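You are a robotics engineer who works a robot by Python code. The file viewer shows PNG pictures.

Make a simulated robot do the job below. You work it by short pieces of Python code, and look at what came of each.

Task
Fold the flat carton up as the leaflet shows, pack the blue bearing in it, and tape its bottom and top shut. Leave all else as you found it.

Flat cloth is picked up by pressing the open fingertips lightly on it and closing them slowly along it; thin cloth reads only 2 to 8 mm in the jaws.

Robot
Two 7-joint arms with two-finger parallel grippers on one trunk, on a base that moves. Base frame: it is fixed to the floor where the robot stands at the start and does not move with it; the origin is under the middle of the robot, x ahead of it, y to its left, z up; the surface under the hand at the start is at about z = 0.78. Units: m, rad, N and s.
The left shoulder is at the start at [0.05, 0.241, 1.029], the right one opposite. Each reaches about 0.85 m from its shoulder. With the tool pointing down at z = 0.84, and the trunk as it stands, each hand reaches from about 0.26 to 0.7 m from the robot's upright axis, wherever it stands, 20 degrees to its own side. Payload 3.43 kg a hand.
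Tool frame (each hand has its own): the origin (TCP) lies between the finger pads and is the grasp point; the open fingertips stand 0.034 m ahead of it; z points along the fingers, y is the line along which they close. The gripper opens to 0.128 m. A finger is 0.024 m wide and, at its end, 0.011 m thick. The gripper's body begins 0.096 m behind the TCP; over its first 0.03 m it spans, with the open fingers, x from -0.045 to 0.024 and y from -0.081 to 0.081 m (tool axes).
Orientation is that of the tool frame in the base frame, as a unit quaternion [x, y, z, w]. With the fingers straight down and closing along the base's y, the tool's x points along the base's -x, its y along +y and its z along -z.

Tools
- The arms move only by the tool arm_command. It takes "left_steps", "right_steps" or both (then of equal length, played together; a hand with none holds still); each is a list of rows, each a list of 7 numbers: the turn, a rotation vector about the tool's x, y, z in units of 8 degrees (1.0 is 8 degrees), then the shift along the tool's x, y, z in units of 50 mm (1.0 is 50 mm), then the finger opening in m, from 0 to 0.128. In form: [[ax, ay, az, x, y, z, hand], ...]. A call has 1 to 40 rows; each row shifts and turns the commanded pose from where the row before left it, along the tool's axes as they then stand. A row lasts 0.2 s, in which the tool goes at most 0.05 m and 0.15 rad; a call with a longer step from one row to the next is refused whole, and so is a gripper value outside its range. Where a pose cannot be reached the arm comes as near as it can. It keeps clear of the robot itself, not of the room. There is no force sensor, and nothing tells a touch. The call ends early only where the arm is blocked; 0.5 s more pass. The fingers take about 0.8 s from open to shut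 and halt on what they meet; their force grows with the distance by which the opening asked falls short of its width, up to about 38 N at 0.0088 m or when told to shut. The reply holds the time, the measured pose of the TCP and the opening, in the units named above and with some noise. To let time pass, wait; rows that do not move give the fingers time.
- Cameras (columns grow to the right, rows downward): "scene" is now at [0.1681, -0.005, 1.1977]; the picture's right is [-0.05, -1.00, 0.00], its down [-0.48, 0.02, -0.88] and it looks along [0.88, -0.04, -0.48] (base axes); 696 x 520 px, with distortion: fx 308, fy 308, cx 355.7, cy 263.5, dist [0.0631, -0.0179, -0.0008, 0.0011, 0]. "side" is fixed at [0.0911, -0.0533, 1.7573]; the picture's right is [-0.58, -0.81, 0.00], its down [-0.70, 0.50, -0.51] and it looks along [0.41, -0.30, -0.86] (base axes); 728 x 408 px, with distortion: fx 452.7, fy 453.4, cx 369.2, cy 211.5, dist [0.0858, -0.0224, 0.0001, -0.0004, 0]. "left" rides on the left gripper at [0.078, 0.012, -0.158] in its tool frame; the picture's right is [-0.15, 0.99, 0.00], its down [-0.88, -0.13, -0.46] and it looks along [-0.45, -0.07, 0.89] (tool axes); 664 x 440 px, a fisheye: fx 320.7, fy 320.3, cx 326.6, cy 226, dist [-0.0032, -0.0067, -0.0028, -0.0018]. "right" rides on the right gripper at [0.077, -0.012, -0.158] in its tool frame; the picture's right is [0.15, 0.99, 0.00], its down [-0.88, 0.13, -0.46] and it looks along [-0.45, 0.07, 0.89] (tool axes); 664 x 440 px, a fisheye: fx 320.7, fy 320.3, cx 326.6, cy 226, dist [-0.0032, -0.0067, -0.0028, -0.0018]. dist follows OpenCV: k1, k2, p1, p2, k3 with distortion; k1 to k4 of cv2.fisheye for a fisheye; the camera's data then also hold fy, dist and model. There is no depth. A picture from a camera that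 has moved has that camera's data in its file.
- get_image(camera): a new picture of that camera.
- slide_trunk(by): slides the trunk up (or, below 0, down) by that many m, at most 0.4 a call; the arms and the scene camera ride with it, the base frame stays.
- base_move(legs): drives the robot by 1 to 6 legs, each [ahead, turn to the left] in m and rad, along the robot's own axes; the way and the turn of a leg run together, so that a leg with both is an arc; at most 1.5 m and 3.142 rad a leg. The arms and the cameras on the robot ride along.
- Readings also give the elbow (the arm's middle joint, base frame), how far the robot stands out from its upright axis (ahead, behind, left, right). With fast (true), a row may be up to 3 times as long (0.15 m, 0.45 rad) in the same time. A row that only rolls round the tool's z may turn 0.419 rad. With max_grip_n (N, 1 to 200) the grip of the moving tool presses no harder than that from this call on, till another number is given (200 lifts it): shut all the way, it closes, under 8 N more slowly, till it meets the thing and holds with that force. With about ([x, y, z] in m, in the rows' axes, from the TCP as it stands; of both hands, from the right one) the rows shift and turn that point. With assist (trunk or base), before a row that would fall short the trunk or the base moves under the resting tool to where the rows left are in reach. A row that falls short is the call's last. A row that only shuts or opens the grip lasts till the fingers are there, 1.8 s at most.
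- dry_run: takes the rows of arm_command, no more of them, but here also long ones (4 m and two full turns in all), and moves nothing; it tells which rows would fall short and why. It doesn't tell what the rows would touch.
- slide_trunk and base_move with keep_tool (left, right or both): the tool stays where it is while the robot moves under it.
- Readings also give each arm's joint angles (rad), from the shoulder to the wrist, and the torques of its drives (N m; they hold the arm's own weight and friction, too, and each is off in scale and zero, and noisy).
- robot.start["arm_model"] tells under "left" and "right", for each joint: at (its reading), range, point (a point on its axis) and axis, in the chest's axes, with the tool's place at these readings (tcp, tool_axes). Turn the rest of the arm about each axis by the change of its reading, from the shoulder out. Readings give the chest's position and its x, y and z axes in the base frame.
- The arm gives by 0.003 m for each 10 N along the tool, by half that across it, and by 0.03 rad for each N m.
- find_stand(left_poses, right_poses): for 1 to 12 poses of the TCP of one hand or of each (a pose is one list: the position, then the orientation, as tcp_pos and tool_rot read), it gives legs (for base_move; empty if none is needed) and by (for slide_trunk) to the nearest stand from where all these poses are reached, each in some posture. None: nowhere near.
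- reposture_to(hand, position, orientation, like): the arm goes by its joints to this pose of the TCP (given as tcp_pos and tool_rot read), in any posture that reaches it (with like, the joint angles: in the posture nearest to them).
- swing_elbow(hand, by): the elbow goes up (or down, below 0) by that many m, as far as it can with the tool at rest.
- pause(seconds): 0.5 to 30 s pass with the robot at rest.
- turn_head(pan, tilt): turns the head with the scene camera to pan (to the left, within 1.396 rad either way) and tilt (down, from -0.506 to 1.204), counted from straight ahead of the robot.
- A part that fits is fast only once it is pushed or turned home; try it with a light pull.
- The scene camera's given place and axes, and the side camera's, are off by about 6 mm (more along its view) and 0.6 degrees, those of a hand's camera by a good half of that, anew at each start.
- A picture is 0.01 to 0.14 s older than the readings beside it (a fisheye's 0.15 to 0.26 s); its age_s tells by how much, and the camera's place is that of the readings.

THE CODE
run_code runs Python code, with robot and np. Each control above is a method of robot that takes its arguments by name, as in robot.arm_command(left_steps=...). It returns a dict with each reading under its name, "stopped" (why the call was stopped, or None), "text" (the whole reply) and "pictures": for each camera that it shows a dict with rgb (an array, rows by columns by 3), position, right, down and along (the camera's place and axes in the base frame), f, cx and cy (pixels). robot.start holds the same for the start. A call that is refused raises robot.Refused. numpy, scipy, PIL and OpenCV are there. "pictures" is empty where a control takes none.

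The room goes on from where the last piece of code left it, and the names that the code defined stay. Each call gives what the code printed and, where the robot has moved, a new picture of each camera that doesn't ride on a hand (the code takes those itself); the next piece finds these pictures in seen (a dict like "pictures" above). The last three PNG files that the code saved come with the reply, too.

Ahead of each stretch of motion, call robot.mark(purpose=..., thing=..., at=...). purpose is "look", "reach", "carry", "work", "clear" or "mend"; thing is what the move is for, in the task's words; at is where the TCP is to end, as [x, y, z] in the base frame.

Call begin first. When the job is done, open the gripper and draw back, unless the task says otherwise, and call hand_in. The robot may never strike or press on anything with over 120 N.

Request:
begin()

```text
The code runs in /workdir/runs/start0.
t: 0.0
left_tcp_pos: [0.4187, 0.1352, 0.9767]
left_tool_rot: [0.0, 1.0, 0.0, 0.0]
left_opening: 0.1279
left_joint angles: [1.731, 0.546, -1.18, 1.733, -1.339, 2.011, -1.876]
left_joint torques: [12.59, -0.13, 5.23, -0.13, 0.1, 0.05, 0.13]
left_elbow: [0.3209, 0.3873, 1.079]
right_tcp_pos: [0.3363, -0.1592, 0.9867]
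right_tool_rot: [0.001, 1.0, 0.0, 0.0]
right_opening: 0.1279
right_joint angles: [1.773, 0.691, -1.108, 2.03, -1.133, 2.011, -1.663]
right_joint torques: [10.44, -1.52, 5.5, -2.42, 0.0, 0.02, 0.01]
right_elbow: [0.2942, -0.4264, 1.0882]
trunk travel left (down, up): [-0.2, 0.201]
robot x, y, heading: [-0.0018, -0.0034, 0.001]
stands out: [0.464, 0.28, 0.455, 0.493]
chest position: [-0.0008, -0.001, 1.029]
chest axes: [[1.0, 0.0, 0.0], [0.0, 1.0, 0.0], [0.0, 0.0, 1.0]]
head pan, tilt: [-0.051, 0.496]
at 0 s; pictures: scene, side
```

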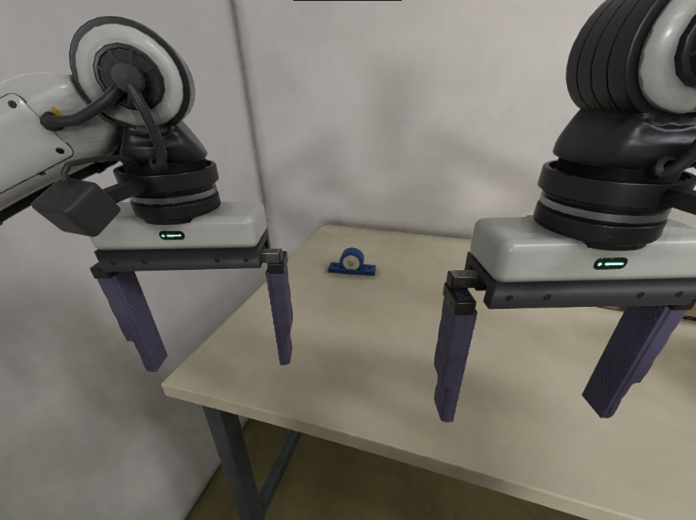

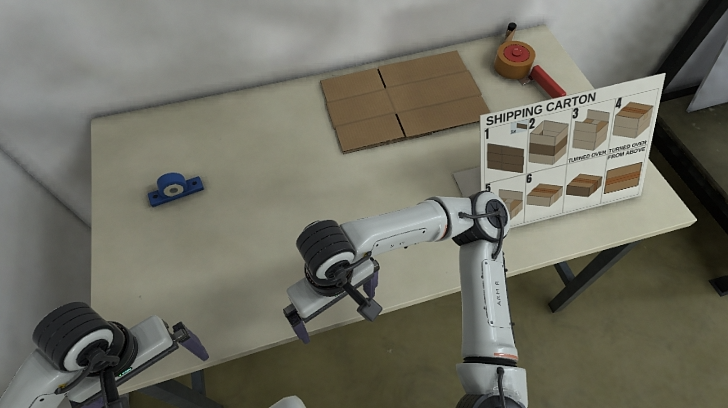

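```python
from PIL import Image
import cv2, os
print(robot.start.keys())
print(robot.start['text'] if 'text' in robot.start else '')
print(robot.start['arm_model'])
P=robot.start['pictures']
for k,v in P.items(): print(k,{a:b for a,b in v.items() if a!='rgb'})
def save(rgb,name,box=None,s=1):
    im=Image.fromarray(np.asarray(rgb).astype(np.uint8))
    if box: im=im.crop(box)
    im=im.resize((int(im.width*s),int(im.height*s)),Image.LANCZOS)
    im.save(name)
save(P['side']['rgb'],'a.png',(460,60,680,240),6)
save(P['side']['rgb'],'b.png',(300,10,600,170),4.5)
print(os.getcwd())
```

```text
dict_keys(['stopped', 'text', 't', 'left_tcp_pos', 'left_tool_rot', 'left_opening', 'left_joint angles', 'left_joint torques', 'left_elbow', 'right_tcp_pos', 'right_tool_rot', 'right_opening', 'right_joint angles', 'right_joint torques', 'right_elbow', 'trunk travel left (down, up)', 'robot x, y, heading', 'stands out', 'chest position', 'chest axes', 'head pan, tilt', 'pictures', 'arm_model'])
t: 0.0
left_tcp_pos: [0.4187, 0.1352, 0.9767]
left_tool_rot: [0.0, 1.0, 0.0, 0.0]
left_opening: 0.1279
left_joint angles: [1.731, 0.546, -1.18, 1.733, -1.339, 2.011, -1.876]
left_joint torques: [12.59, -0.13, 5.23, -0.13, 0.1, 0.05, 0.13]
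left_elbow: [0.3209, 0.3873, 1.079]
right_tcp_pos: [0.3363, -0.1592, 0.9867]
right_tool_rot: [0.001, 1.0, 0.0, 0.0]
right_opening: 0.1279
right_joint angles: [1.773, 0.691, -1.108, 2.03, -1.133, 2.011, -1.663]
right_joint torques: [10.44, -1.52, 5.5, -2.42, 0.0, 0.02, 0.01]
right_elbow: [0.2942, -0.4264, 1.0882]
trunk travel left (down, up): [-0.2, 0.201]
robot x, y, heading: [-0.0018, -0.0034, 0.001]
stands out: [0.464, 0.28, 0.455, 0.493]
chest position: [-0.0008, -0.001, 1.029]
chest axes: [[1.0, 0.0, 0.0], [0.0, 1.0, 0.0], [0.0, 0.0, 1.0]]
head pan, tilt: [-0.051, 0.496]
{'left': {'at': [1.73206, 0.54576, -1.17967, 1.73241, -1.33814, 2.00992, -1.87553], 'range': [[-1.15192, 2.96706], [-0.40143, 2.56563], [-2.56563, 2.56563], [0.03491, 2.51327], [-2.86234, 2.86234], [-2.00713, 2.00713], [-3.00197, 3.00197]], 'point': [[0.05, 0.1767, 0.0], [0.05, 0.2411, 0.0], [0.1285, 0.2894, 0.0128], [0.3198, 0.3863, 0.0516], [0.3638, 0.3111, 0.0966], [0.4191, 0.135, 0.1834], [0.4191, 0.135, 0.1284]], 'axis': [[0.0, -1.0, 0.0], [-0.1606, 0.0, 0.987], [-0.8436, -0.5191, -0.1373], [0.3438, -0.3259, -0.8807], [-0.2713, 0.8634, -0.4254], [0.954, 0.2997, -0.0002], [0.0001, 0.0003, 1.0]], 'slides': [False, False, False, False, False, False, False], 'tcp': [0.4191, 0.1349, -0.0526], 'tool_axes': [[-1.0, 0.0003, 0.0001], [0.0003, 1.0, -0.0003], [-0.0001, -0.0003, -1.0]]}, 'right': {'at': [1.77378, 0.69028, -1.10863, 2.03017, -1.13237, 2.00992, -1.66382], 'range': [[-1.15192, 2.96706], [-0.40143, 2.56563], [-2.56563, 2.56563], [0.03491, 2.51327], [-2.86234, 2.86234], [-2.00713, 2.00713], [-3.00197, 3.00197]], 'point': [[0.05, -0.1768, 0.0], [0.05, -0.2412, 0.0], [0.1202, -0.3004, 0.0145], [0.2935, -0.4248, 0.0592], [0.3193, -0.3436, 0.1077], [0.3367, -0.1598, 0.1946], [0.3367, -0.1598, 0.1396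]], 'axis': [[0.0, -1.0, 0.0], [0.2016, 0.0, -0.9795], [0.7552, -0.6368, 0.1554], [-0.4585, -0.3438, 0.8195], [0.085, 0.9009, 0.4256], [-0.9956, 0.0938, 0.0004], [-0.0003, 0.0005, -1.0]], 'slides': [False, False, False, False, False, False, False], 'tcp': [0.3366, -0.1597, -0.0414], 'tool_axes': [[-1.0, 0.001, 0.0003], [0.001, 1.0, 0.0005], [-0.0003, 0.0005, -1.0]]}}
scene {'position': array([ 0.1681, -0.005 ,  1.1977]), 'right': array([-0.0505, -0.9987,  0.    ]), 'down': array([-0.4755,  0.024 , -0.8794]), 'along': array([ 0.8782, -0.0444, -0.4761]), 'f': 308.0, 'cx': 355.7, 'cy': 263.5, 'fy': 308.0, 'dist': array([ 0.0631, -0.0179, -0.0008,  0.0011,  0.    ]), 'model': 'radial', 'age_s': 0.034}
right {'position': array([ 0.2593, -0.1705,  1.1456]), 'right': array([-0.1461,  0.9893,  0.001 ]), 'down': array([0.8799, 0.1295, 0.4573]), 'along': array([ 0.4522,  0.0677, -0.8893]), 'f': 320.7, 'cx': 326.6, 'cy': 226.0, 'fy': 320.3, 'dist': array([-0.0032, -0.0067, -0.0028, -0.0018]), 'model': 'fisheye', 'age_s': 0.168}
left {'position': array([0.3406, 0.1453, 1.1339]), 'right': array([1.470e-01, 9.892e-01, 1.000e-04]), 'down': array([ 0.8803, -0.1309,  0.4561]), 'along': array([ 0.4512, -0.067 , -0.89  ]), 'f': 320.7, 'cx': 326.6, 'cy': 226.0, 'fy': 320.3, 'dist': array([-0.0032, -0.0067, -0.0028, -0.0018]), 'model': 'fisheye', 'age_s': 0.207}
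side {'position': array([ 0.0911, -0.0533,  1.7573]), 'right': array([-0.5826, -0.8128,  0.    ]), 'down': array([-0.6999,  0.5017, -0.5084]), 'along': array([ 0.4132, -0.2962, -0.8611]), 'f': 452.7, 'cx': 369.2, 'cy': 211.5, 'fy': 453.4, 'dist': array([ 0.0858, -0.0224,  0.0001, -0.0004,  0.    ]), 'model': 'radial', 'age_s': 0.014}
/workdir/runs/start0
at 0 s; pictures: a.png, b.png
```

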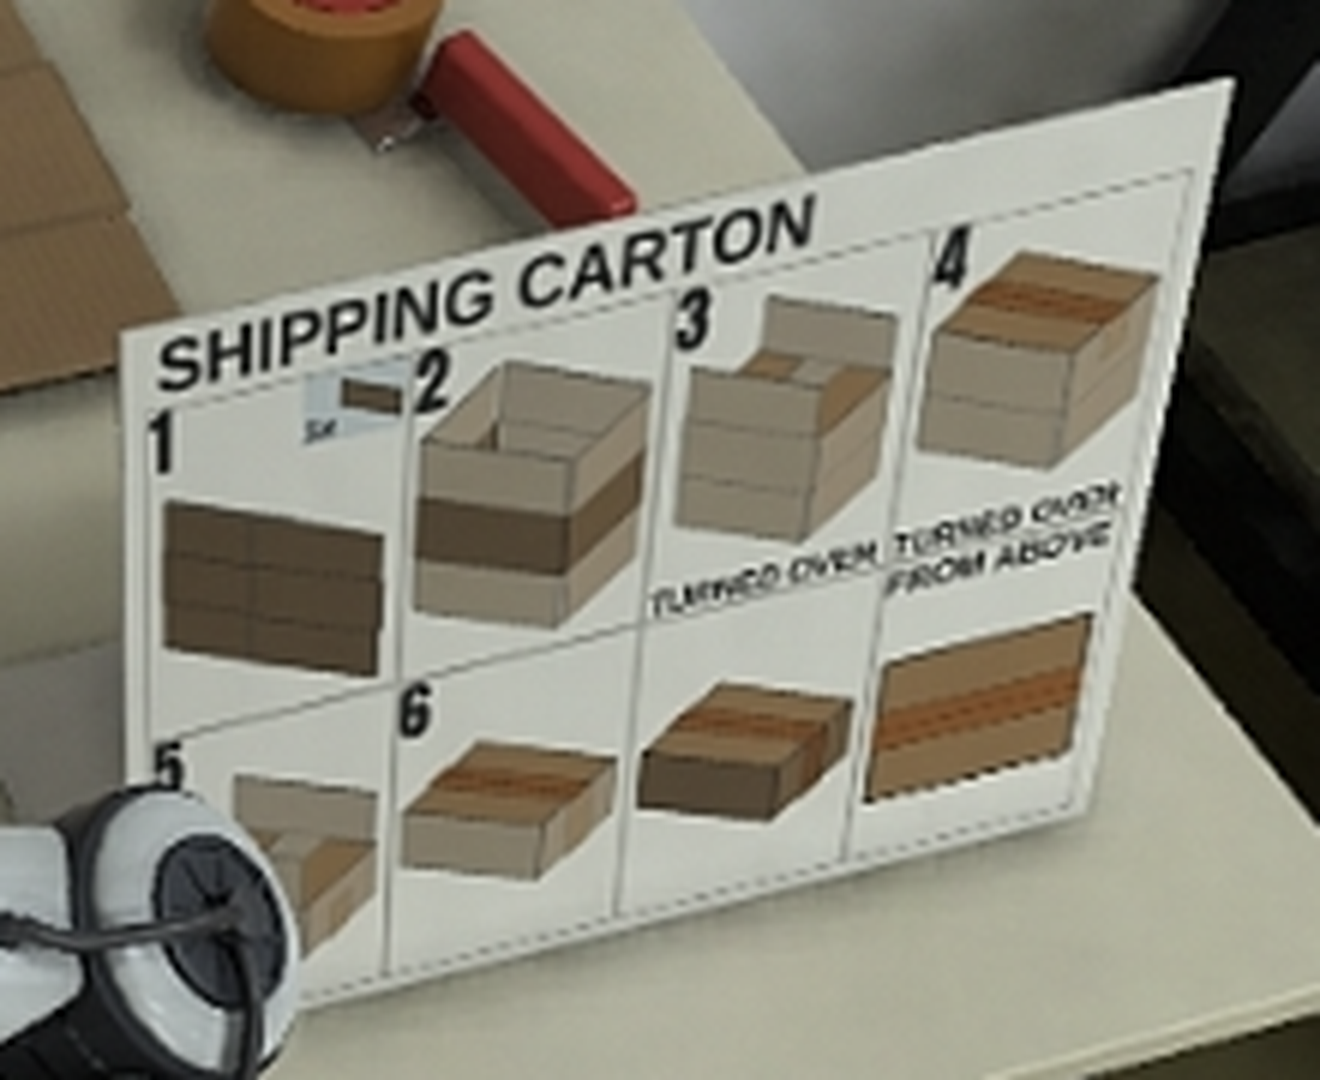

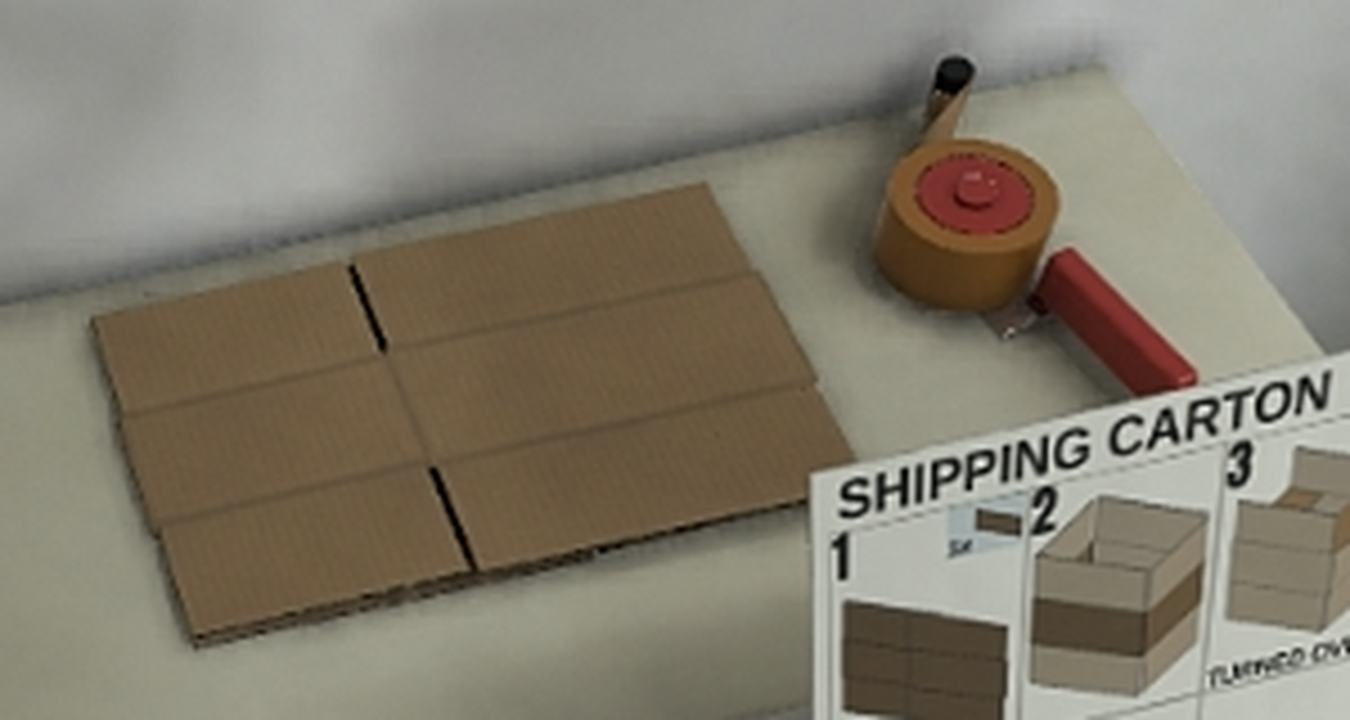

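```python
from scipy.spatial.transform import Rotation as Rot
np.set_printoptions(precision=4,suppress=True,linewidth=160)
def K(c): return np.array([[c['f'],0,c['cx']],[0,c.get('fy',c['f']),c['cy']],[0,0,1.]])
def Rc(c): return np.array([c['right'],c['down'],c['along']]).T
def ray(c,u,v):
    p=np.array([[[u,v]]],float)
    if c['model']=='fisheye': n=cv2.fisheye.undistortPoints(p,K(c),np.array(c['dist'],float))[0,0]
    else: n=cv2.undistortPointsIter(p,K(c),np.array(c['dist'],float),None,None,(3,100,1e-9))[0,0]
    d=Rc(c)@np.array([n[0],n[1],1.]); return d/np.linalg.norm(d)
def onz(c,u,v,z=0.78):
    d=ray(c,u,v); o=np.array(c['position']); return o+d*(z-o[2])/d[2]
def proj(c,pts):
    pts=np.atleast_2d(np.array(pts,float)); q=(pts-np.array(c['position']))@Rc(c)
    if c['model']=='fisheye':
        r=np.hypot(q[:,0],q[:,1]); th=np.arctan2(r,q[:,2]); k=c['dist']
        td=th*(1+k[0]*th**2+k[1]*th**4+k[2]*th**6+k[3]*th**8)
        return np.c_[c['f']*td*q[:,0]/np.maximum(r,1e-9)+c['cx'],c['fy']*td*q[:,1]/np.maximum(r,1e-9)+c['cy']]
    return cv2.projectPoints(q,np.zeros(3),np.zeros(3),K(c),np.array(c['dist'],float))[0][:,0]
def tri(obs):
    A=np.zeros((3,3));b=np.zeros(3);L=[]
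    for c,u,v in obs:
        d=ray(c,u,v);o=np.array(c['position']);M=np.eye(3)-np.outer(d,d);A+=M;b+=M@o;L.append((M,o))
    p=np.linalg.solve(A,b); return p,[round(float(np.linalg.norm(M@(p-o))),4) for M,o in L]
s=P['side'];sc=P['scene']
print('table corners')
for uv in [(91,118),(546,25),(696,221),(92,390)]: print(uv,onz(s,*uv))
for uv in [(163,384),(322,225)]: print('scene',uv,onz(sc,*uv))
print(tri([(s,91,118),(sc,322,225)]))
print('carton')
f=lambda x,y:(300+x/4.5-.5,10+y/4.5-.5)
for uv in [(93,318),(352,262),(707,183),(760,270),(818,385),(197,638),(474,570),(122,415),(160,527),(385,352),(432,466)]: print(uv,onz(s,*f(*uv),0.788))
print('bearing',onz(s,175,195,.79),onz(sc,352,270,.79))
print('leaflet',onz(s,641,196),onz(s,510,227),onz(s,453,174))
print('gun',onz(s,516,52,.84),onz(s,511,26,.84),onz(s,563,95,.82))
save(P['left']['rgb'],'a.png',None,1.5);save(P['right']['rgb'],'b.png',None,1.5)
```

```text
table corners
(91, 118) [1.25   0.0597 0.78  ]
(546, 25) [ 0.7935 -1.2554  0.78  ]
(696, 221) [ 0.0832 -1.0096  0.78  ]
(92, 390) [0.5467 0.2933 0.78  ]
scene (163, 384) [0.5424 0.2905 0.78  ]
scene (322, 225) [1.2432 0.0654 0.78  ]
(array([1.2563, 0.0633, 0.7747]), [0.0029, 0.0029])
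carton
(93, 318) [ 1.0088 -0.532   0.788 ]
(352, 262) [ 0.9515 -0.7019  0.788 ]
(707, 183) [ 0.8694 -0.9444  0.788 ]
(760, 270) [ 0.7849 -0.9178  0.788 ]
(818, 385) [ 0.6849 -0.8785  0.788 ]
(197, 638) [ 0.7497 -0.4395  0.788 ]
(474, 570) [ 0.6943 -0.6062  0.788 ]
(122, 415) [ 0.9259 -0.5007  0.788 ]
(160, 527) [ 0.8344 -0.4691  0.788 ]
(385, 352) [ 0.8723 -0.6707  0.788 ]
(432, 466) [ 0.7761 -0.6362  0.788 ]
bearing [ 0.8766 -0.0197  0.79  ] [ 0.8841 -0.0313  0.79  ]
leaflet [ 0.2018 -0.9662  0.78  ] [ 0.3244 -0.6431  0.78  ] [ 0.5246 -0.6349  0.78  ]
gun [ 0.7195 -1.0287  0.84  ] [ 0.8099 -1.0961  0.84  ] [ 0.5322 -1.0308  0.82  ]
at 0 s; pictures: a.png, b.png
```

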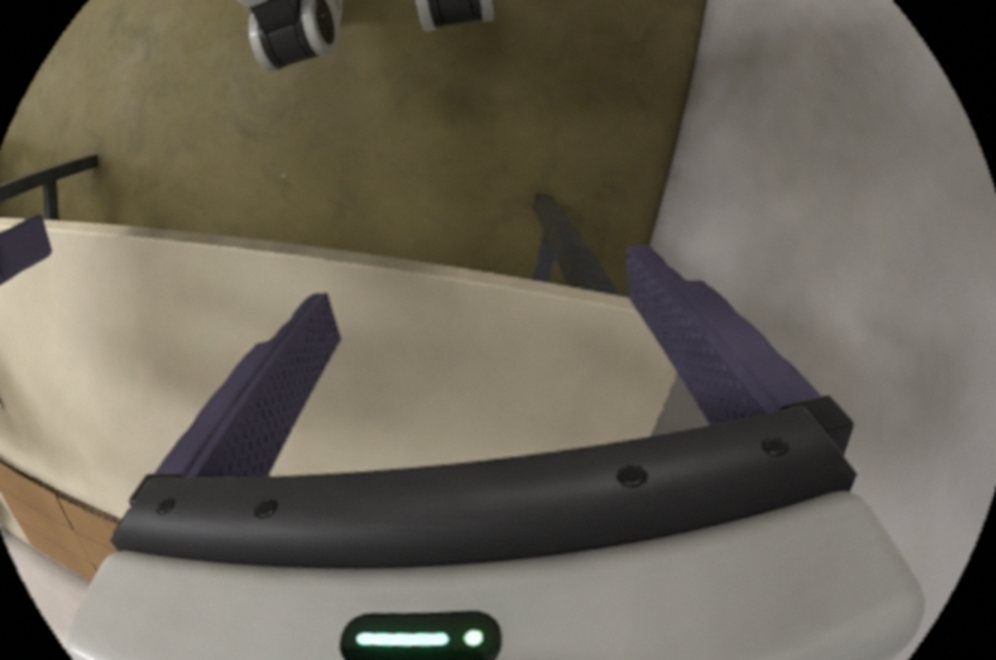

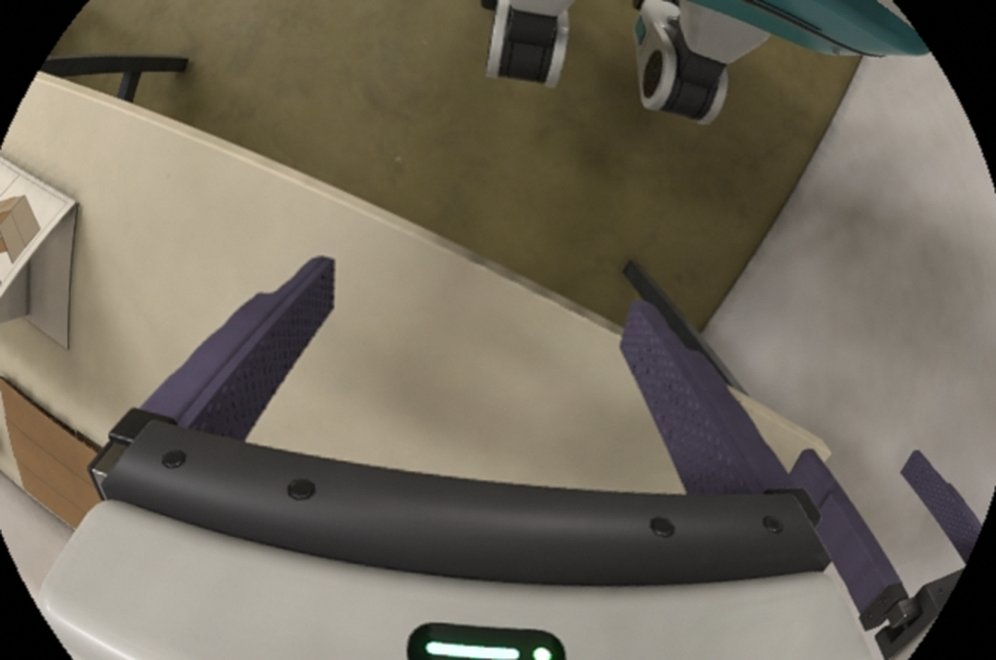

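```python
l=P['left'];r=P['right']
print(tri([(l,290/1.5,45/1.5),(r,527/1.5,55/1.5)]),tri([(l,455/1.5,10/1.5),(r,685/1.5,90/1.5)]))
print('leg',onz(l,541/1.5,197/1.5,0.03),onz(r,630/1.5,265/1.5,0.03),onz(r,186/1.5,65/1.5,0.03))
TH=np.deg2rad(-19.2)
U=np.array([np.cos(TH),np.sin(TH),0]);V=np.array([-np.sin(TH),np.cos(TH),0]);Z=np.array([0,0,1.])
O=np.array([0.545,0.292,0])
RT=np.c_[U,V,Z]
def T(p): return (np.array(p)-O)@RT
def B(p): return O+RT@np.array(p,float)
for uv in [(91,118),(546,25),(696,221),(300,340),(500,277)]: print(uv,T(onz(s,*uv)))
print('robot',T([0,0,0]))
for uv in [(93,318),(352,262),(707,183),(760,270),(818,385),(197,638),(474,570)]: print(uv,T(onz(s,*f(*uv),0.788)))
print('bearing',T(onz(s,150,203,.785)),T(onz(s,203,186,.785)))
print('leaflet',T(onz(s,641,196)),T(onz(s,510,227)),T(onz(s,453,174)))
for z in (0.98,1.0,1.02,1.04): print(z,T(onz(s,665,73,z)),T(onz(s,480,115,z)))
print('gun',T(onz(s,516,52,.84)),T(onz(s,511,26,.84)),T(onz(s,563,95,.82)),T(onz(s,537,68,.82)))
print('legs',T(onz(l,541/1.5,197/1.5,0.03)),T(onz(s,553,307,0.03)))
print('shelf',T(onz(s,660,100,0.2)),T(onz(s,728,170,0.2)))
# average several side pictures for a cleaner view
ims=[robot.get_image(camera='side')['pictures']['side']['rgb'].astype(float) for i in range(6)]
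av=np.mean(ims,0)
save(av,'a.png',(480,10,590,110),10)
save(av,'b.png',(130,160,220,220),10)
```

```text
(array([ 0.1684, -0.1303,  0.4197]), [0.0026, 0.0026]) (array([0.1681, 0.1205, 0.4037]), [0.0077, 0.0077])
leg [0.5531 0.233  0.03  ] [0.5692 0.2309 0.03  ] [ 0.1661 -0.9608  0.03  ]
(91, 118) [0.7421 0.0125 0.78  ]
(546, 25) [ 0.7436 -1.3796  0.78  ]
(696, 221) [-0.008  -1.3811  0.78  ]
(300, 340) [-0.0246 -0.4073  0.78  ]
(500, 277) [-0.0135 -0.877   0.78  ]
robot [-0.4187 -0.455   0.    ]
(93, 318) [ 0.709  -0.6256  0.788 ]
(352, 262) [ 0.7108 -0.8049  0.788 ]
(707, 183) [ 0.7129 -1.061   0.788 ]
(760, 270) [ 0.6244 -1.0637  0.788 ]
(818, 385) [ 0.5171 -1.0594  0.788 ]
(197, 638) [ 0.4339 -0.6235  0.788 ]
(474, 570) [ 0.4364 -0.7992  0.788 ]
bearing [ 0.4124 -0.1243  0.785 ] [ 0.4277 -0.2527  0.785 ]
leaflet [ 0.0897 -1.3011  0.78  ] [ 0.0992 -0.9556  0.78  ] [ 0.2856 -0.8821  0.78  ]
0.98 [ 0.2891 -1.3727  0.98  ] [ 0.2967 -0.9168  0.98  ]
1.0 [ 0.2735 -1.3496  1.    ] [ 0.281  -0.9055  1.    ]
1.02 [ 0.258  -1.3265  1.02  ] [ 0.2652 -0.8941  1.02  ]
1.04 [ 0.2424 -1.3034  1.04  ] [ 0.2495 -0.8827  1.04  ]
gun [ 0.5991 -1.1899  0.84  ] [ 0.7067 -1.2238  0.84  ] [ 0.4229 -1.2534  0.82  ] [ 0.54   -1.2338  0.82  ]
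legs [ 0.0271 -0.0531  0.03  ] [ 0.0484 -1.3273  0.03  ]
shelf [ 0.7546 -2.1555  0.2   ] [ 0.343  -2.1827  0.2   ]
at 0 s; pictures: a.png, b.png
```

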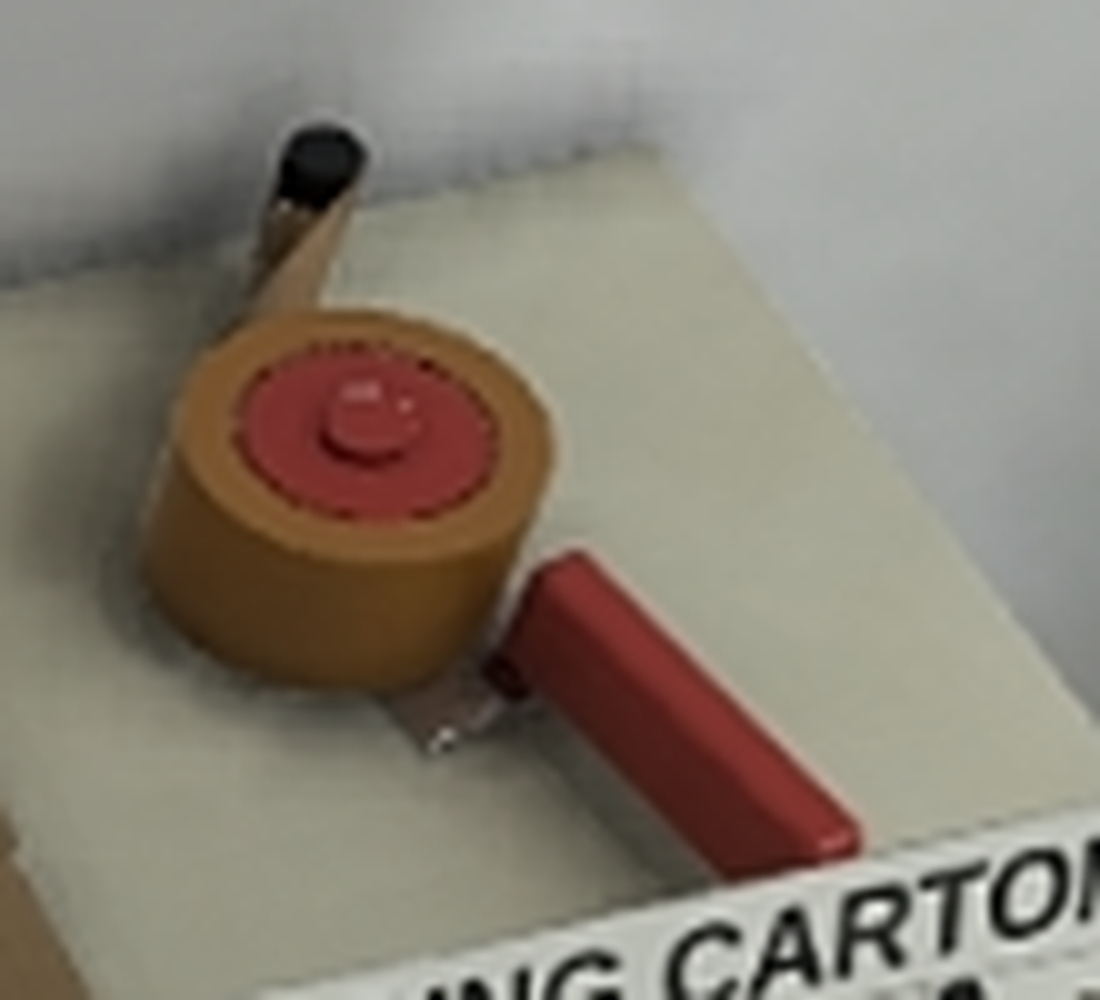

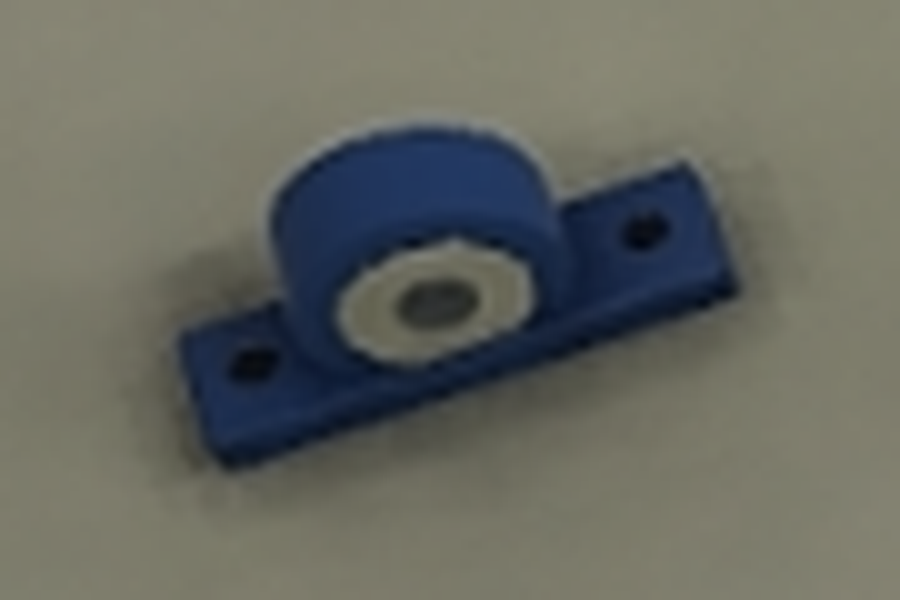

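```python
print('wall L',T(onz(l,705/1.5,2/1.5,0)),T(onz(l,650/1.5,245/1.5,0)),T(onz(r,860/1.5,60/1.5,0)),T(onz(r,705/1.5,330/1.5,0)))
d=ray(r,830/1.5,52/1.5);print(r['position'],d)
d=ray(r,700/1.5,8/1.5);print(d)
AM=robot.start['arm_model']
S={'last':robot.start}
def fk(h,q,full=False):
    m=AM[h];R=np.eye(3);t=np.zeros(3);pts=[];axs=[]
    for i in range(7):
        p=np.array(m['point'][i]);a=np.array(m['axis'][i]);a=a/np.linalg.norm(a)
        pts.append(R@p+t);axs.append(R@a)
        Ri=Rot.from_rotvec(a*(q[i]-m['at'][i])).as_matrix()
        t=R@(p-Ri@p)+t;R=R@Ri
    p=R@np.array(m['tcp'])+t;Rt=R@np.array(m['tool_axes']).T
    return (p,Rt,np.array(pts),np.array(axs)) if full else (p,Rt)
for h in('left','right'): print(fk(h,robot.start[h+'_joint angles']))
def meas(h,rd=None):
    rd=rd or S['last']
    return T(rd[h+'_tcp_pos']),RT.T@Rot.from_quat(rd[h+'_tool_rot']).as_matrix()
def ori(z,y=None,x=None):
    z=np.array(z,float);z/=np.linalg.norm(z)
    if y is not None:
        y=np.array(y,float);y-=z*(y@z);y/=np.linalg.norm(y);x=np.cross(y,z)
    else:
        x=np.array(x,float);x-=z*(x@z);x/=np.linalg.norm(x);y=np.cross(z,x)
    return np.c_[x,y,z]
def Rx(a):return Rot.from_euler('x',a,degrees=True).as_matrix()
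def Ry(a):return Rot.from_euler('y',a,degrees=True).as_matrix()
def Rz(a):return Rot.from_euler('z',a,degrees=True).as_matrix()
DOWN=ori([0,0,-1],[0,1,0])
def posebase(p,R): return list(map(float,B(p)))+list(map(float,Rot.from_matrix(RT@R).as_quat()))
print(robot.find_stand(right_poses=[posebase([0.48,-1.245,0.81],DOWN)]))
print(robot.find_stand(right_poses=[posebase([0.55,-0.84,0.82],DOWN)]))
print(robot.dry_run(right_steps=[[0,0,3,1,0,0,0.1],[0,0,0,1,0,0,0.1]]))
```

```text
wall L [-0.5597  0.2387  0.    ] [0.0886 0.2499 0.    ] [-0.8653  0.2583  0.    ] [0.0947 0.2728 0.    ]
[ 0.2593 -0.1705  1.1456] [-0.2788  0.5812 -0.7645]
[-0.2929  0.3537 -0.8883]
(array([ 0.4191,  0.1353, -0.0531]), array([[-1.    ,  0.0006, -0.0007],
       [ 0.0006,  1.    ,  0.0014],
       [ 0.0007,  0.0014, -1.    ]]))
(array([ 0.3368, -0.1601, -0.0414]), array([[-1.    ,  0.0028, -0.0003],
       [ 0.0028,  1.    ,  0.0001],
       [ 0.0003,  0.0001, -1.    ]]))
{'stopped': None, 'text': 'legs: [[0.0, -1.571], [0.6, 0.0], [0.0, 2.094]]\nby: -0.1', 'legs': [[0.0, -1.571], [0.6, 0.0], [0.0, 2.094]], 'by': -0.1, 'pictures': {}}
{'stopped': None, 'text': 'legs: [[0.0, -1.405], [0.4562, 0.0], [0.0, 2.452]]\nby: -0.1', 'legs': [[0.0, -1.405], [0.4562, 0.0], [0.0, 2.452]], 'by': -0.1, 'pictures': {}}
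{'stopped': None, 'text': 'every row is in reach', 'every row is in reach': '', 'pictures': {}}
at 0 s; pictures: scene, side
```

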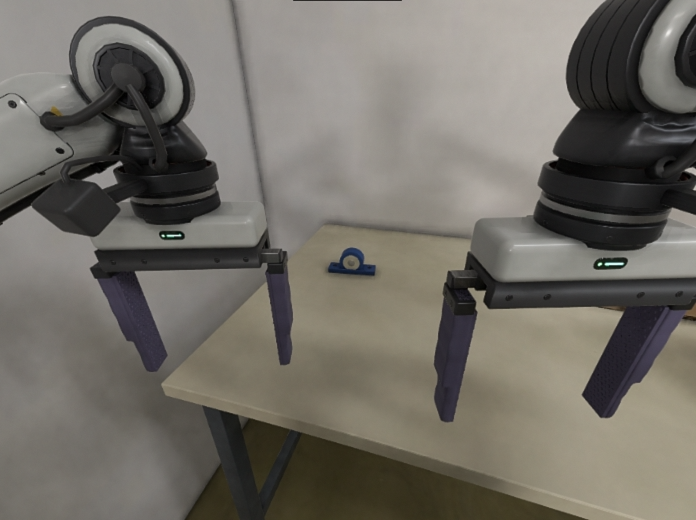

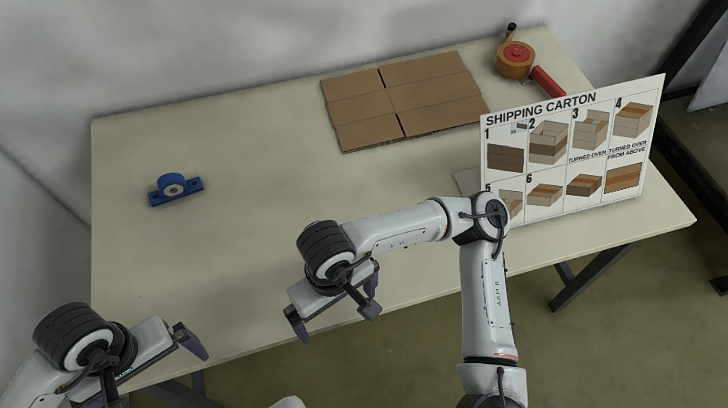

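```python
from scipy.optimize import least_squares
def basepose(rd=None):
    x,y,h=(rd or S['last'])['robot x, y, heading'];p=T([x,y,0]);return np.array([p[0],p[1],h-TH])
def sim_legs(b,legs):
    b=np.array(b,float)
    for a,t in legs:
        ch=a*np.sinc(t/2/np.pi);b+=np.array([ch*np.cos(b[2]+t/2),ch*np.sin(b[2]+t/2),t])
    return b
b0=basepose();goal=np.array([-0.23,-0.50,0.0])
sol=least_squares(lambda x:sim_legs(b0,[[x[0],x[1]],[x[0],x[2]]])-goal,[0.1,-0.5,0.2]).x
legs=[[float(sol[0]),float(sol[1])],[float(sol[0]),float(sol[2])]];print(b0,legs,sim_legs(b0,legs))
robot.mark(purpose='reach',thing='flat carton',at=list(map(float,B([0.49,-0.80,0.82]))))
S['last']=robot.base_move(legs=legs);print(S['last']['text']);print(basepose())
```

```text
[-0.4192 -0.4588  0.3361] [[0.09969245058332117, -0.931146607349826], [0.09969245058332117, 0.5950433909669147]] [-0.23 -0.5  -0.  ]
t: 4.7
left_tcp_pos: [0.6066, -0.1006, 0.9761]
left_tool_rot: [0.158, 0.987, 0.0, -0.001]
left_opening: 0.1279
left_joint angles: [1.731, 0.546, -1.18, 1.733, -1.339, 2.011, -1.874]
left_joint torques: [12.7, 0.42, 5.7, 0.21, 0.11, 0.1, 0.12]
left_elbow: [0.5905, 0.1698, 1.0828]
right_tcp_pos: [0.4371, -0.3543, 0.987]
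right_tool_rot: [0.158, 0.987, 0.0, 0.0]
right_opening: 0.1279
right_joint angles: [1.773, 0.689, -1.108, 2.032, -1.133, 2.011, -1.662]
right_joint torques: [9.96, -1.01, 5.5, -2.71, 0.03, -0.02, 0.02]
right_elbow: [0.3134, -0.5926, 1.0858]
trunk travel left (down, up): [-0.2, 0.201]
robot x, y, heading: [0.1633, -0.0959, -0.318]
stands out: [0.464, 0.28, 0.455, 0.493]
chest position: [0.1653, -0.098, 1.029]
chest axes: [[0.9501, -0.3118, 0.0], [0.3118, 0.9501, 0.0], [0.0, 0.0, 1.0]]
head pan, tilt: [-0.051, 0.496]
[-0.2329 -0.4919  0.0171]
at 5 s; pictures: scene, side
```

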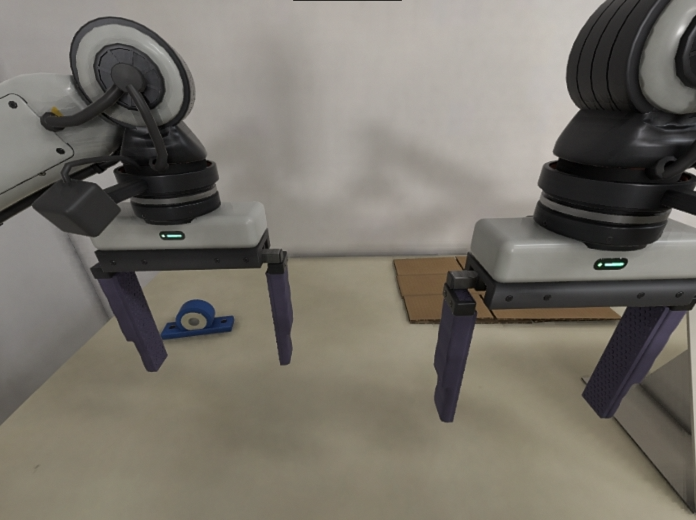

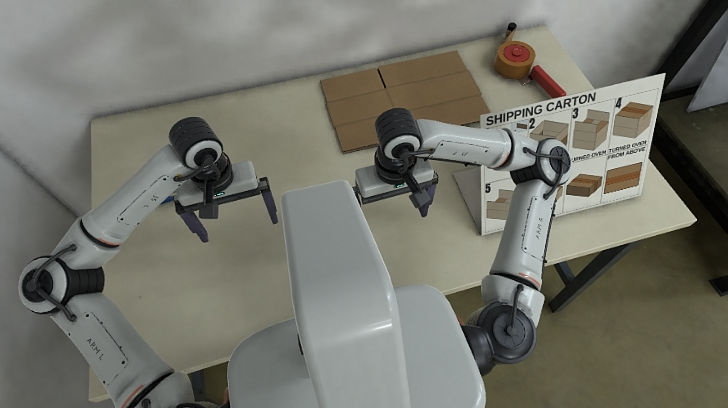

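```python
def pic(cam,n=1):
    ps=[robot.get_image(camera=cam)['pictures'][cam] for i in range(n)]
    c=dict(ps[-1]);c['rgb']=np.mean([p['rgb'].astype(float) for p in ps],0)
    for k in('position','right','down','along'): c[k]=np.mean([p[k] for p in ps],0)
    return c
sc=pic('scene',6)
save(sc['rgb'],'a.png',(385,245,635,345),5.5)
rr=pic('right',3);save(rr['rgb'],'b.png',None,1.6)
print(T(sc['position']))
for uv in [(410,323),(621,321),(393,259),(496,321)]: print(T(onz(sc,*uv,0.783)))
```

```text
[-0.0621 -0.4953  1.1978]
[ 0.4404 -0.6245  0.783 ]
[ 0.4385 -1.0538  0.783 ]
[ 0.7276 -0.6293  0.783 ]
[ 0.4428 -0.8036  0.783 ]
at 5 s; pictures: a.png, b.png
```

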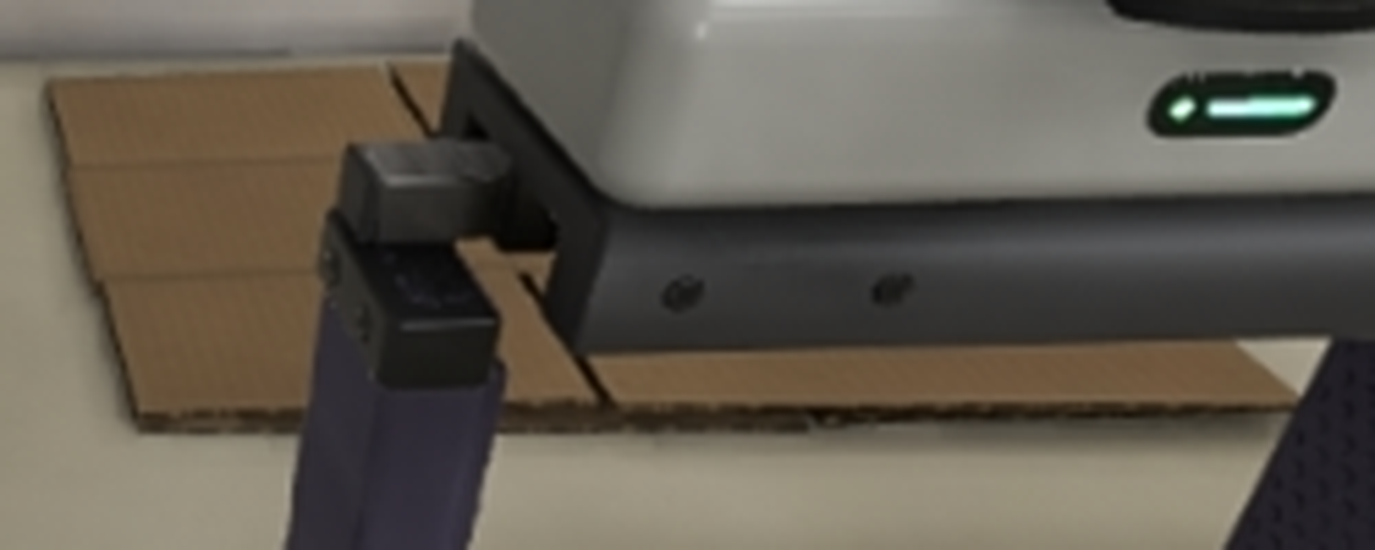

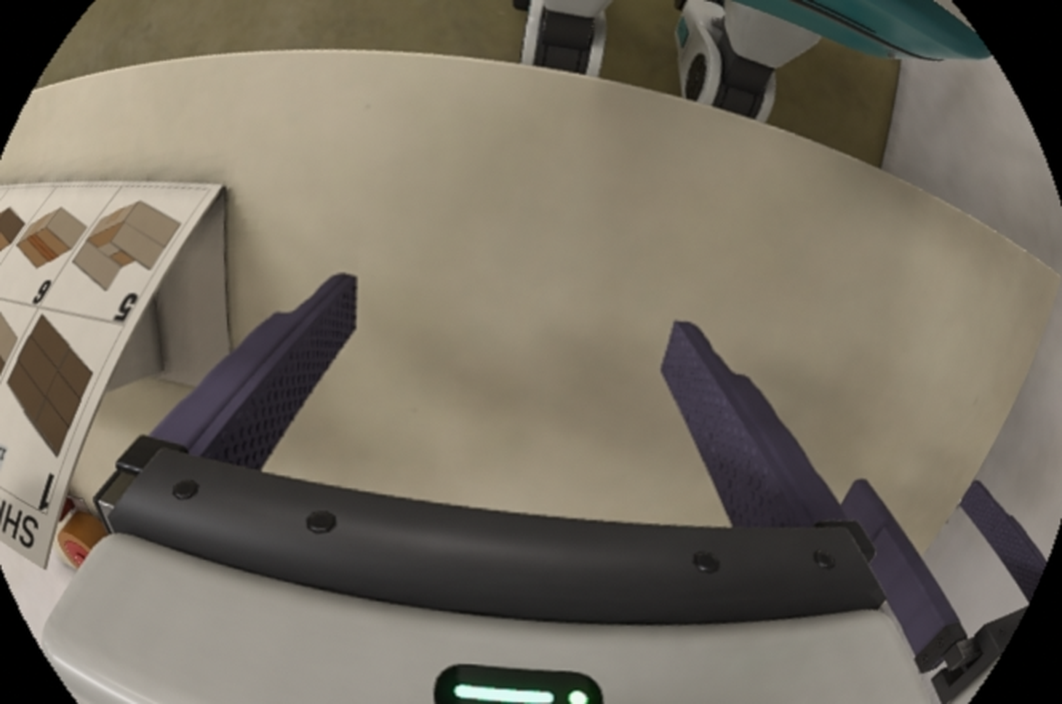

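```python
sd=pic('side',4)
p,e=tri([(sd,480,114.5),(rr,47/1.6,567/1.6)]);print('top left',T(p),e)
p,e=tri([(sd,481,235),(rr,224/1.6,186/1.6)]);print('bot left',T(p),e)
p,e=tri([(sd,453,174),(sc,583,378)]);print('foot',T(p),e)
LO={h:np.array(AM[h]['range'])[:,0] for h in AM};HI={h:np.array(AM[h]['range'])[:,1] for h in AM}
def chest(rd=None):
    rd=rd or S['last'];return T(rd['chest position']),RT.T@np.array(rd['chest axes']).T
def chest_at(u,v,hd,z): return np.array([u,v,z]),Rz(np.rad2deg(hd))
def ik(h,p,R,q0,ch=None,w=0.01,qref=None):
    c,C=ch or chest();pl=C.T@(np.array(p)-c);Rl=C.T@R
    q0=np.clip(q0,LO[h]+1e-4,HI[h]-1e-4);qref=q0 if qref is None else qref
    def res(q):
        a,b=fk(h,q);return np.r_[(a-pl)*10,Rot.from_matrix(b@Rl.T).as_rotvec()*3,w*(q-qref)]
    o=least_squares(res,q0,bounds=(LO[h],HI[h]),xtol=1e-6,ftol=1e-6)
    e=res(o.x);return o.x,np.linalg.norm(e[:3])/10,np.linalg.norm(e[3:6])/3
def joints(h,q,ch=None):
    c,C=ch or chest();p,R,pts,_=fk(h,q,True);return pts@C.T+c
def qnow(h): return np.array(S['last'][h+'_joint angles'])
print(joints('right',qnow('right')),T(S['last']['right_elbow']))
for tilt in (15,20,25,30):
    R=Ry(-tilt)@DOWN;tip=np.array([0.485,-0.70,0.79]);p=tip-R[:,2]*0.034
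    q,ep,er=ik('right',p,R,qnow('right'));print(tilt,R[:,2],q,ep,er,joints('right',q)[[3,5]])
```

```text
top left [ 0.2449 -0.8801  1.0463] [0.0009, 0.0009]
bot left [ 0.0984 -0.8797  0.7856] [0.0029, 0.0029]
foot [ 0.2878 -0.8784  0.7856] [0.0053, 0.0053]
[[-0.1771 -0.669   1.029 ]
 [-0.176  -0.7334  1.029 ]
 [-0.1047 -0.7913  1.0435]
 [ 0.071  -0.9123  1.0881]
 [ 0.0951 -0.8305  1.1365]
 [ 0.1087 -0.6464  1.2233]
 [ 0.1087 -0.6465  1.1683]] [ 0.0722 -0.9116  1.0858]
15 [ 0.2588  0.     -0.9659] [ 1.5947  0.2708 -1.5284  0.6298 -1.6939  1.3747 -2.7577] 2.8605022231677885e-05 6.533144087874389e-05 [[ 0.129  -0.7917  1.0371]
 [ 0.4151 -0.7     1.0508]]
20 [ 0.342   0.     -0.9397] [ 1.5763  0.3876 -1.522   0.8725 -1.771   1.3079 -2.6202] 1.6263921201662095e-05 3.162675259732836e-05 [[ 0.1203 -0.8268  1.0316]
 [ 0.3926 -0.7     1.0437]]
25 [ 0.4226  0.     -0.9063] [ 1.5574  0.4722 -1.5227  1.0501 -1.855   1.2427 -2.5085] 1.1400073657331071e-05 1.7470177412036312e-05 [[ 0.1113 -0.8515  1.0261]
 [ 0.3709 -0.7     1.0347]]
30 [ 0.5    0.    -0.866] [ 1.5367  0.5401 -1.527   1.1936 -1.9502  1.181  -2.4052] 8.70747863280784e-06 9.885892795393261e-06 [[ 0.1025 -0.8707  1.0204]
 [ 0.35   -0.7     1.0239]]
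at 5 s; pictures: none, as the robot has not moved
```

```python
from scipy.spatial.transform import Slerp
from scipy.ndimage import gaussian_filter1d
CMD={}
def sync(hs=('left','right'),rd=None):
    for h in hs:
        p,R=meas(h,rd);o=CMD[h][2] if h in CMD else 0.128
        CMD[h]=(p,R,o)
sync()
def ang(Ra,Rb): return np.linalg.norm(Rot.from_matrix(Ra.T@Rb).as_rotvec())
def plan(left=None,right=None,v=0.04,w=0.125,rnd=0.0,ease=2.0,nmin=1):
    W={h:x for h,x in(('left',left),('right',right)) if x}
    n=max(len(x) for x in W.values());full={}
    for h,x in W.items():
        L=[CMD[h]]
        for a in list(x)+[(None,None,None)]*(n-len(x)):
            a=tuple(a)+(None,)*(3-len(a))
            L.append(tuple(L[-1][i] if a[i] is None else (np.array(a[i],float) if i<2 else a[i]) for i in range(3)))
        full[h]=L
    vs=np.broadcast_to(v,n)
    cost=[max(max(np.linalg.norm(L[i+1][0]-L[i][0])/vs[i],ang(L[i][1],L[i+1][1])/w,abs(L[i+1][2]-L[i][2])/0.04,1e-3) for L in full.values()) for i in range(n)]
    ts=np.r_[0,np.cumsum(cost)];tot=ts[-1];M=600;g=np.linspace(0,tot,M)
    N=max(int(np.ceil(tot+ease*0.75)),nmin)
    k=np.arange(N)+0.5;sp=np.minimum(1,np.minimum(k,N-k)/max(ease,1e-6)+0.15);sq=np.cumsum(sp)/sp.sum()*tot
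    out={}
    for h,L in full.items():
        Pp=np.array([a[0] for a in L]);pg=np.c_[[np.interp(g,ts,Pp[:,j]) for j in range(3)]].T
        if rnd>0:
            ext=np.r_[2*pg[0]-pg[:0:-1],pg,2*pg[-1]-pg[-2::-1]]
            pg=gaussian_filter1d(ext,rnd/tot*M,axis=0,mode='nearest')[M-1:2*M-1]
        sl=Slerp(ts,Rot.from_matrix([a[1] for a in L]))
        out[h]=[(np.array([np.interp(t,g,pg[:,j]) for j in range(3)]),sl(min(t,tot)).as_matrix(),float(np.interp(t,ts,[a[2] for a in L]))) for t in sq]
        out[h][-1]=L[-1]
    return out
def rows_of(seq,start):
    rows=[];p,R,_=start
    for p2,R2,o in seq:
        rows.append([float(x) for x in np.r_[Rot.from_matrix(R.T@R2).as_rotvec()/np.deg2rad(8),R.T@(p2-p)/0.05,np.clip(o,0,0.128)]]);p,R=p2,R2
    return rows
def report(hs=('left','right')):
    rd=S['last']
    for h in hs:
        p,R=meas(h);print(h,'p',p,'err mm',np.round((p-CMD[h][0])*1000,1),'rot',np.round(np.rad2deg(Rot.from_matrix(R@CMD[h][1].T).as_rotvec()),1),'open',rd[h+'_opening'],'\n   q',rd[h+'_joint angles'],'elbow',np.round(T(rd[h+'_elbow']),3),'tq',rd[h+'_joint torques'])
    print('t',rd['t'],'chest',np.round(T(rd['chest position']),4))
def dry(pl):
    n=len(next(iter(pl.values())));st=max(1,int(np.ceil(n/40)));idx=list(range(n-1,-1,-st))[::-1]
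    t=robot.dry_run(**{h+'_steps':rows_of([s_[i] for i in idx],CMD[h]) for h,s_ in pl.items()})['text'];return t
def run(pl,check=True,quiet=False,**kw):
    if check:
        t=dry(pl)
        if 'every row is in reach' not in t or 'short' in t: print('DRY:',t);raise RuntimeError('not in reach')
    n=len(next(iter(pl.values())));nc=int(np.ceil(n/40));sz=int(np.ceil(n/nc))
    for i in range(0,n,sz):
        rd=robot.arm_command(**{h+'_steps':rows_of(s_[i:i+sz],CMD[h]) for h,s_ in pl.items()},**kw);S['last']=rd
        for h,s_ in pl.items(): CMD[h]=s_[i:i+sz][-1]
        if rd['stopped']:
            print('STOPPED',rd['stopped']);print(rd['text']);report();raise RuntimeError('stopped')
    if not quiet: report(tuple(pl))
    return rd
def mark(purpose,thing,at): robot.mark(purpose=purpose,thing=thing,at=[float(x) for x in B(at)])
def tcp(tip,R,off=(0,0,0.034)): return np.array(tip,float)-R@np.array(off,float)
RL_in=ori([0,0,-1],x=[0,-1,0]);RR_in=ori([0,0,-1],x=[0,1,0])
Rd=Ry(-18)@DOWN
# lowest edge of the tilted fingertips is at tool x=+0.012
pr=tcp([0.478,-0.70,0.80],Rd,(0.012,0,0.034))
pl=plan(left=[([0.28,-0.27,0.96],Rz(55)@DOWN,0.08),([0.33,-0.22,0.93],RL_in,0.05)],right=[([0.36,-0.68,0.89],Rd,0.10),(pr,Rd,0.09)],rnd=1.5)
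print(len(pl['left']),dry(pl))
mark('reach','flat carton',pr)
run(pl)
save(pic('right',3)['rgb'],'a.png',None,1.6)
```

```text
14 every row is in reach
left p [ 0.3311 -0.2202  0.9307] err mm [ 1.1 -0.2  0.7] rot [-0.   0.2  0.1] open 0.0503 
   q [1.894, 0.6, -1.686, 1.147, -1.356, 1.745, -1.038] elbow [ 0.067 -0.087  1.113] tq [14.82, -1.46, 5.32, -0.22, 0.08, 0.06, 0.1]
right p [ 0.4771 -0.7009  0.8354] err mm [-1.8 -0.9 -0.6] rot [-0.   0.1  0.2] open 0.0905 
   q [1.609, 0.33, -1.522, 0.75, -1.726, 1.356, -2.698] elbow [ 0.125 -0.809  1.039] tq [16.61, -0.25, 4.69, -0.33, -0.12, -0.26, 0.0]
t 8.4 chest [-0.2302 -0.4932  1.0286]
at 8 s; pictures: scene, side, a.png
```

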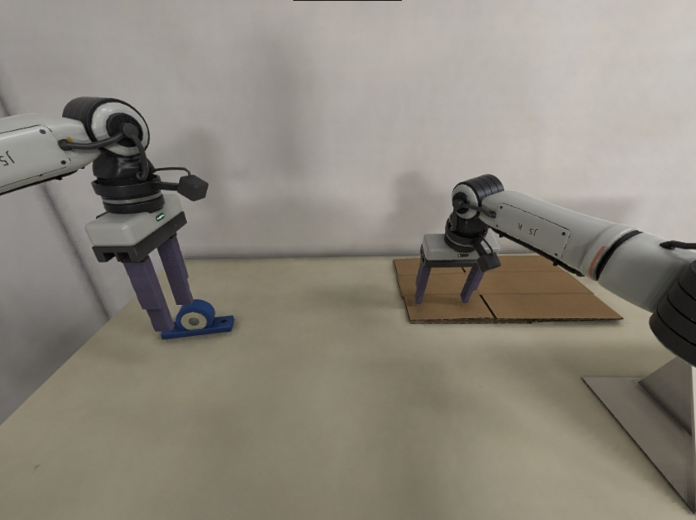

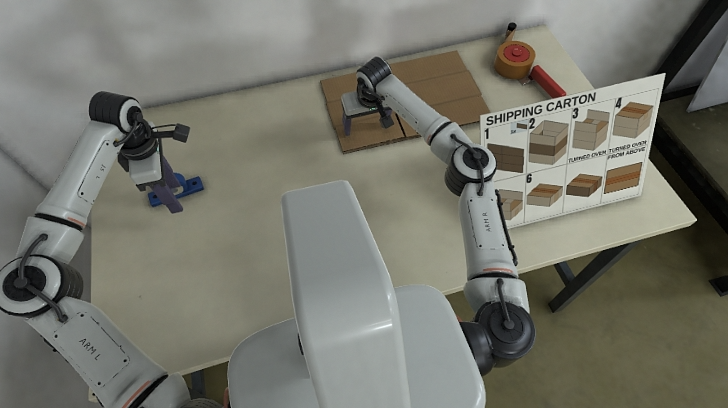

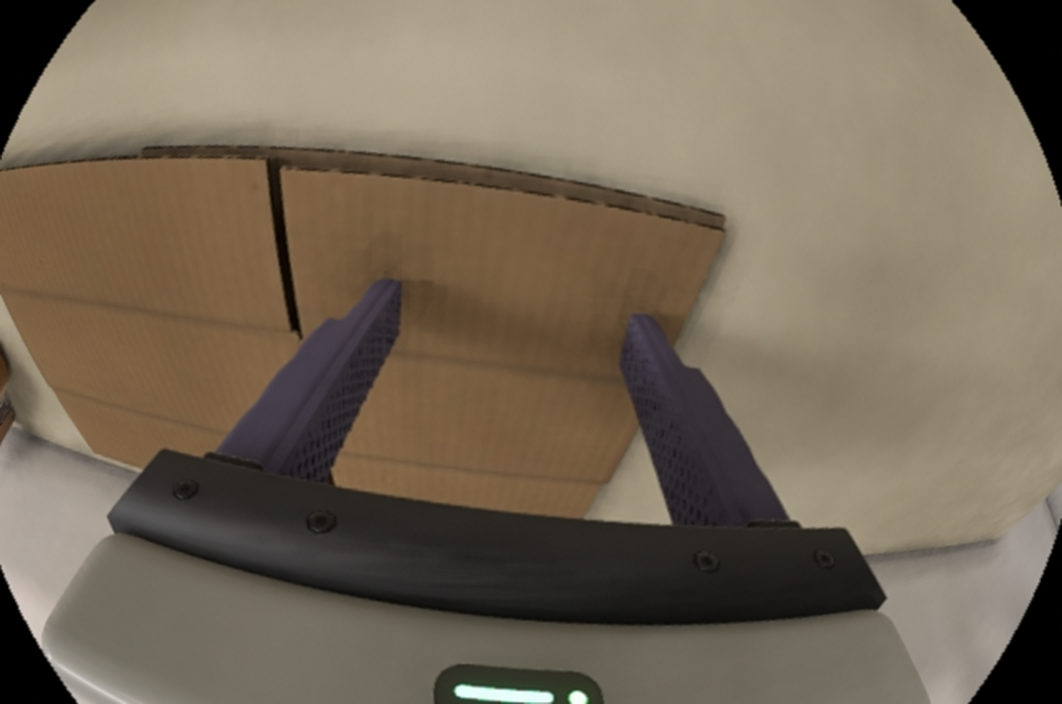

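```python
sc=pic('scene',6);rr=pic('right',6);sd=pic('side',4)
save(sc['rgb'],'a.png',(395,290,635,335),6)
save(rr['rgb'],'b.png',(0,70,470,170),3)
save(rr['rgb'],'c.png',(140,80,260,230),7)
def tp(h,loc):
    p,R=meas(h);return B(p+R@np.array(loc,float))
for y in(-0.0452,0.0452):
    for x in(0.012,-0.012): print(y,x,proj(rr,tp('right',[x,y,0.034]))*1.6,proj(sc,tp('right',[x,y,0.034])))
```

```text
-0.0452 0.012 [[414.541  276.6426]] [[464.0567 305.2188]]
-0.0452 -0.012 [[410.903  331.6509]] [[460.9869 296.3336]]
0.0452 0.012 [[638.4009 307.8991]] [[422.0649 305.954 ]]
0.0452 -0.012 [[625.1209 360.1766]] [[420.0468 297.0572]]
at 8 s; pictures: a.png, b.png, c.png
```

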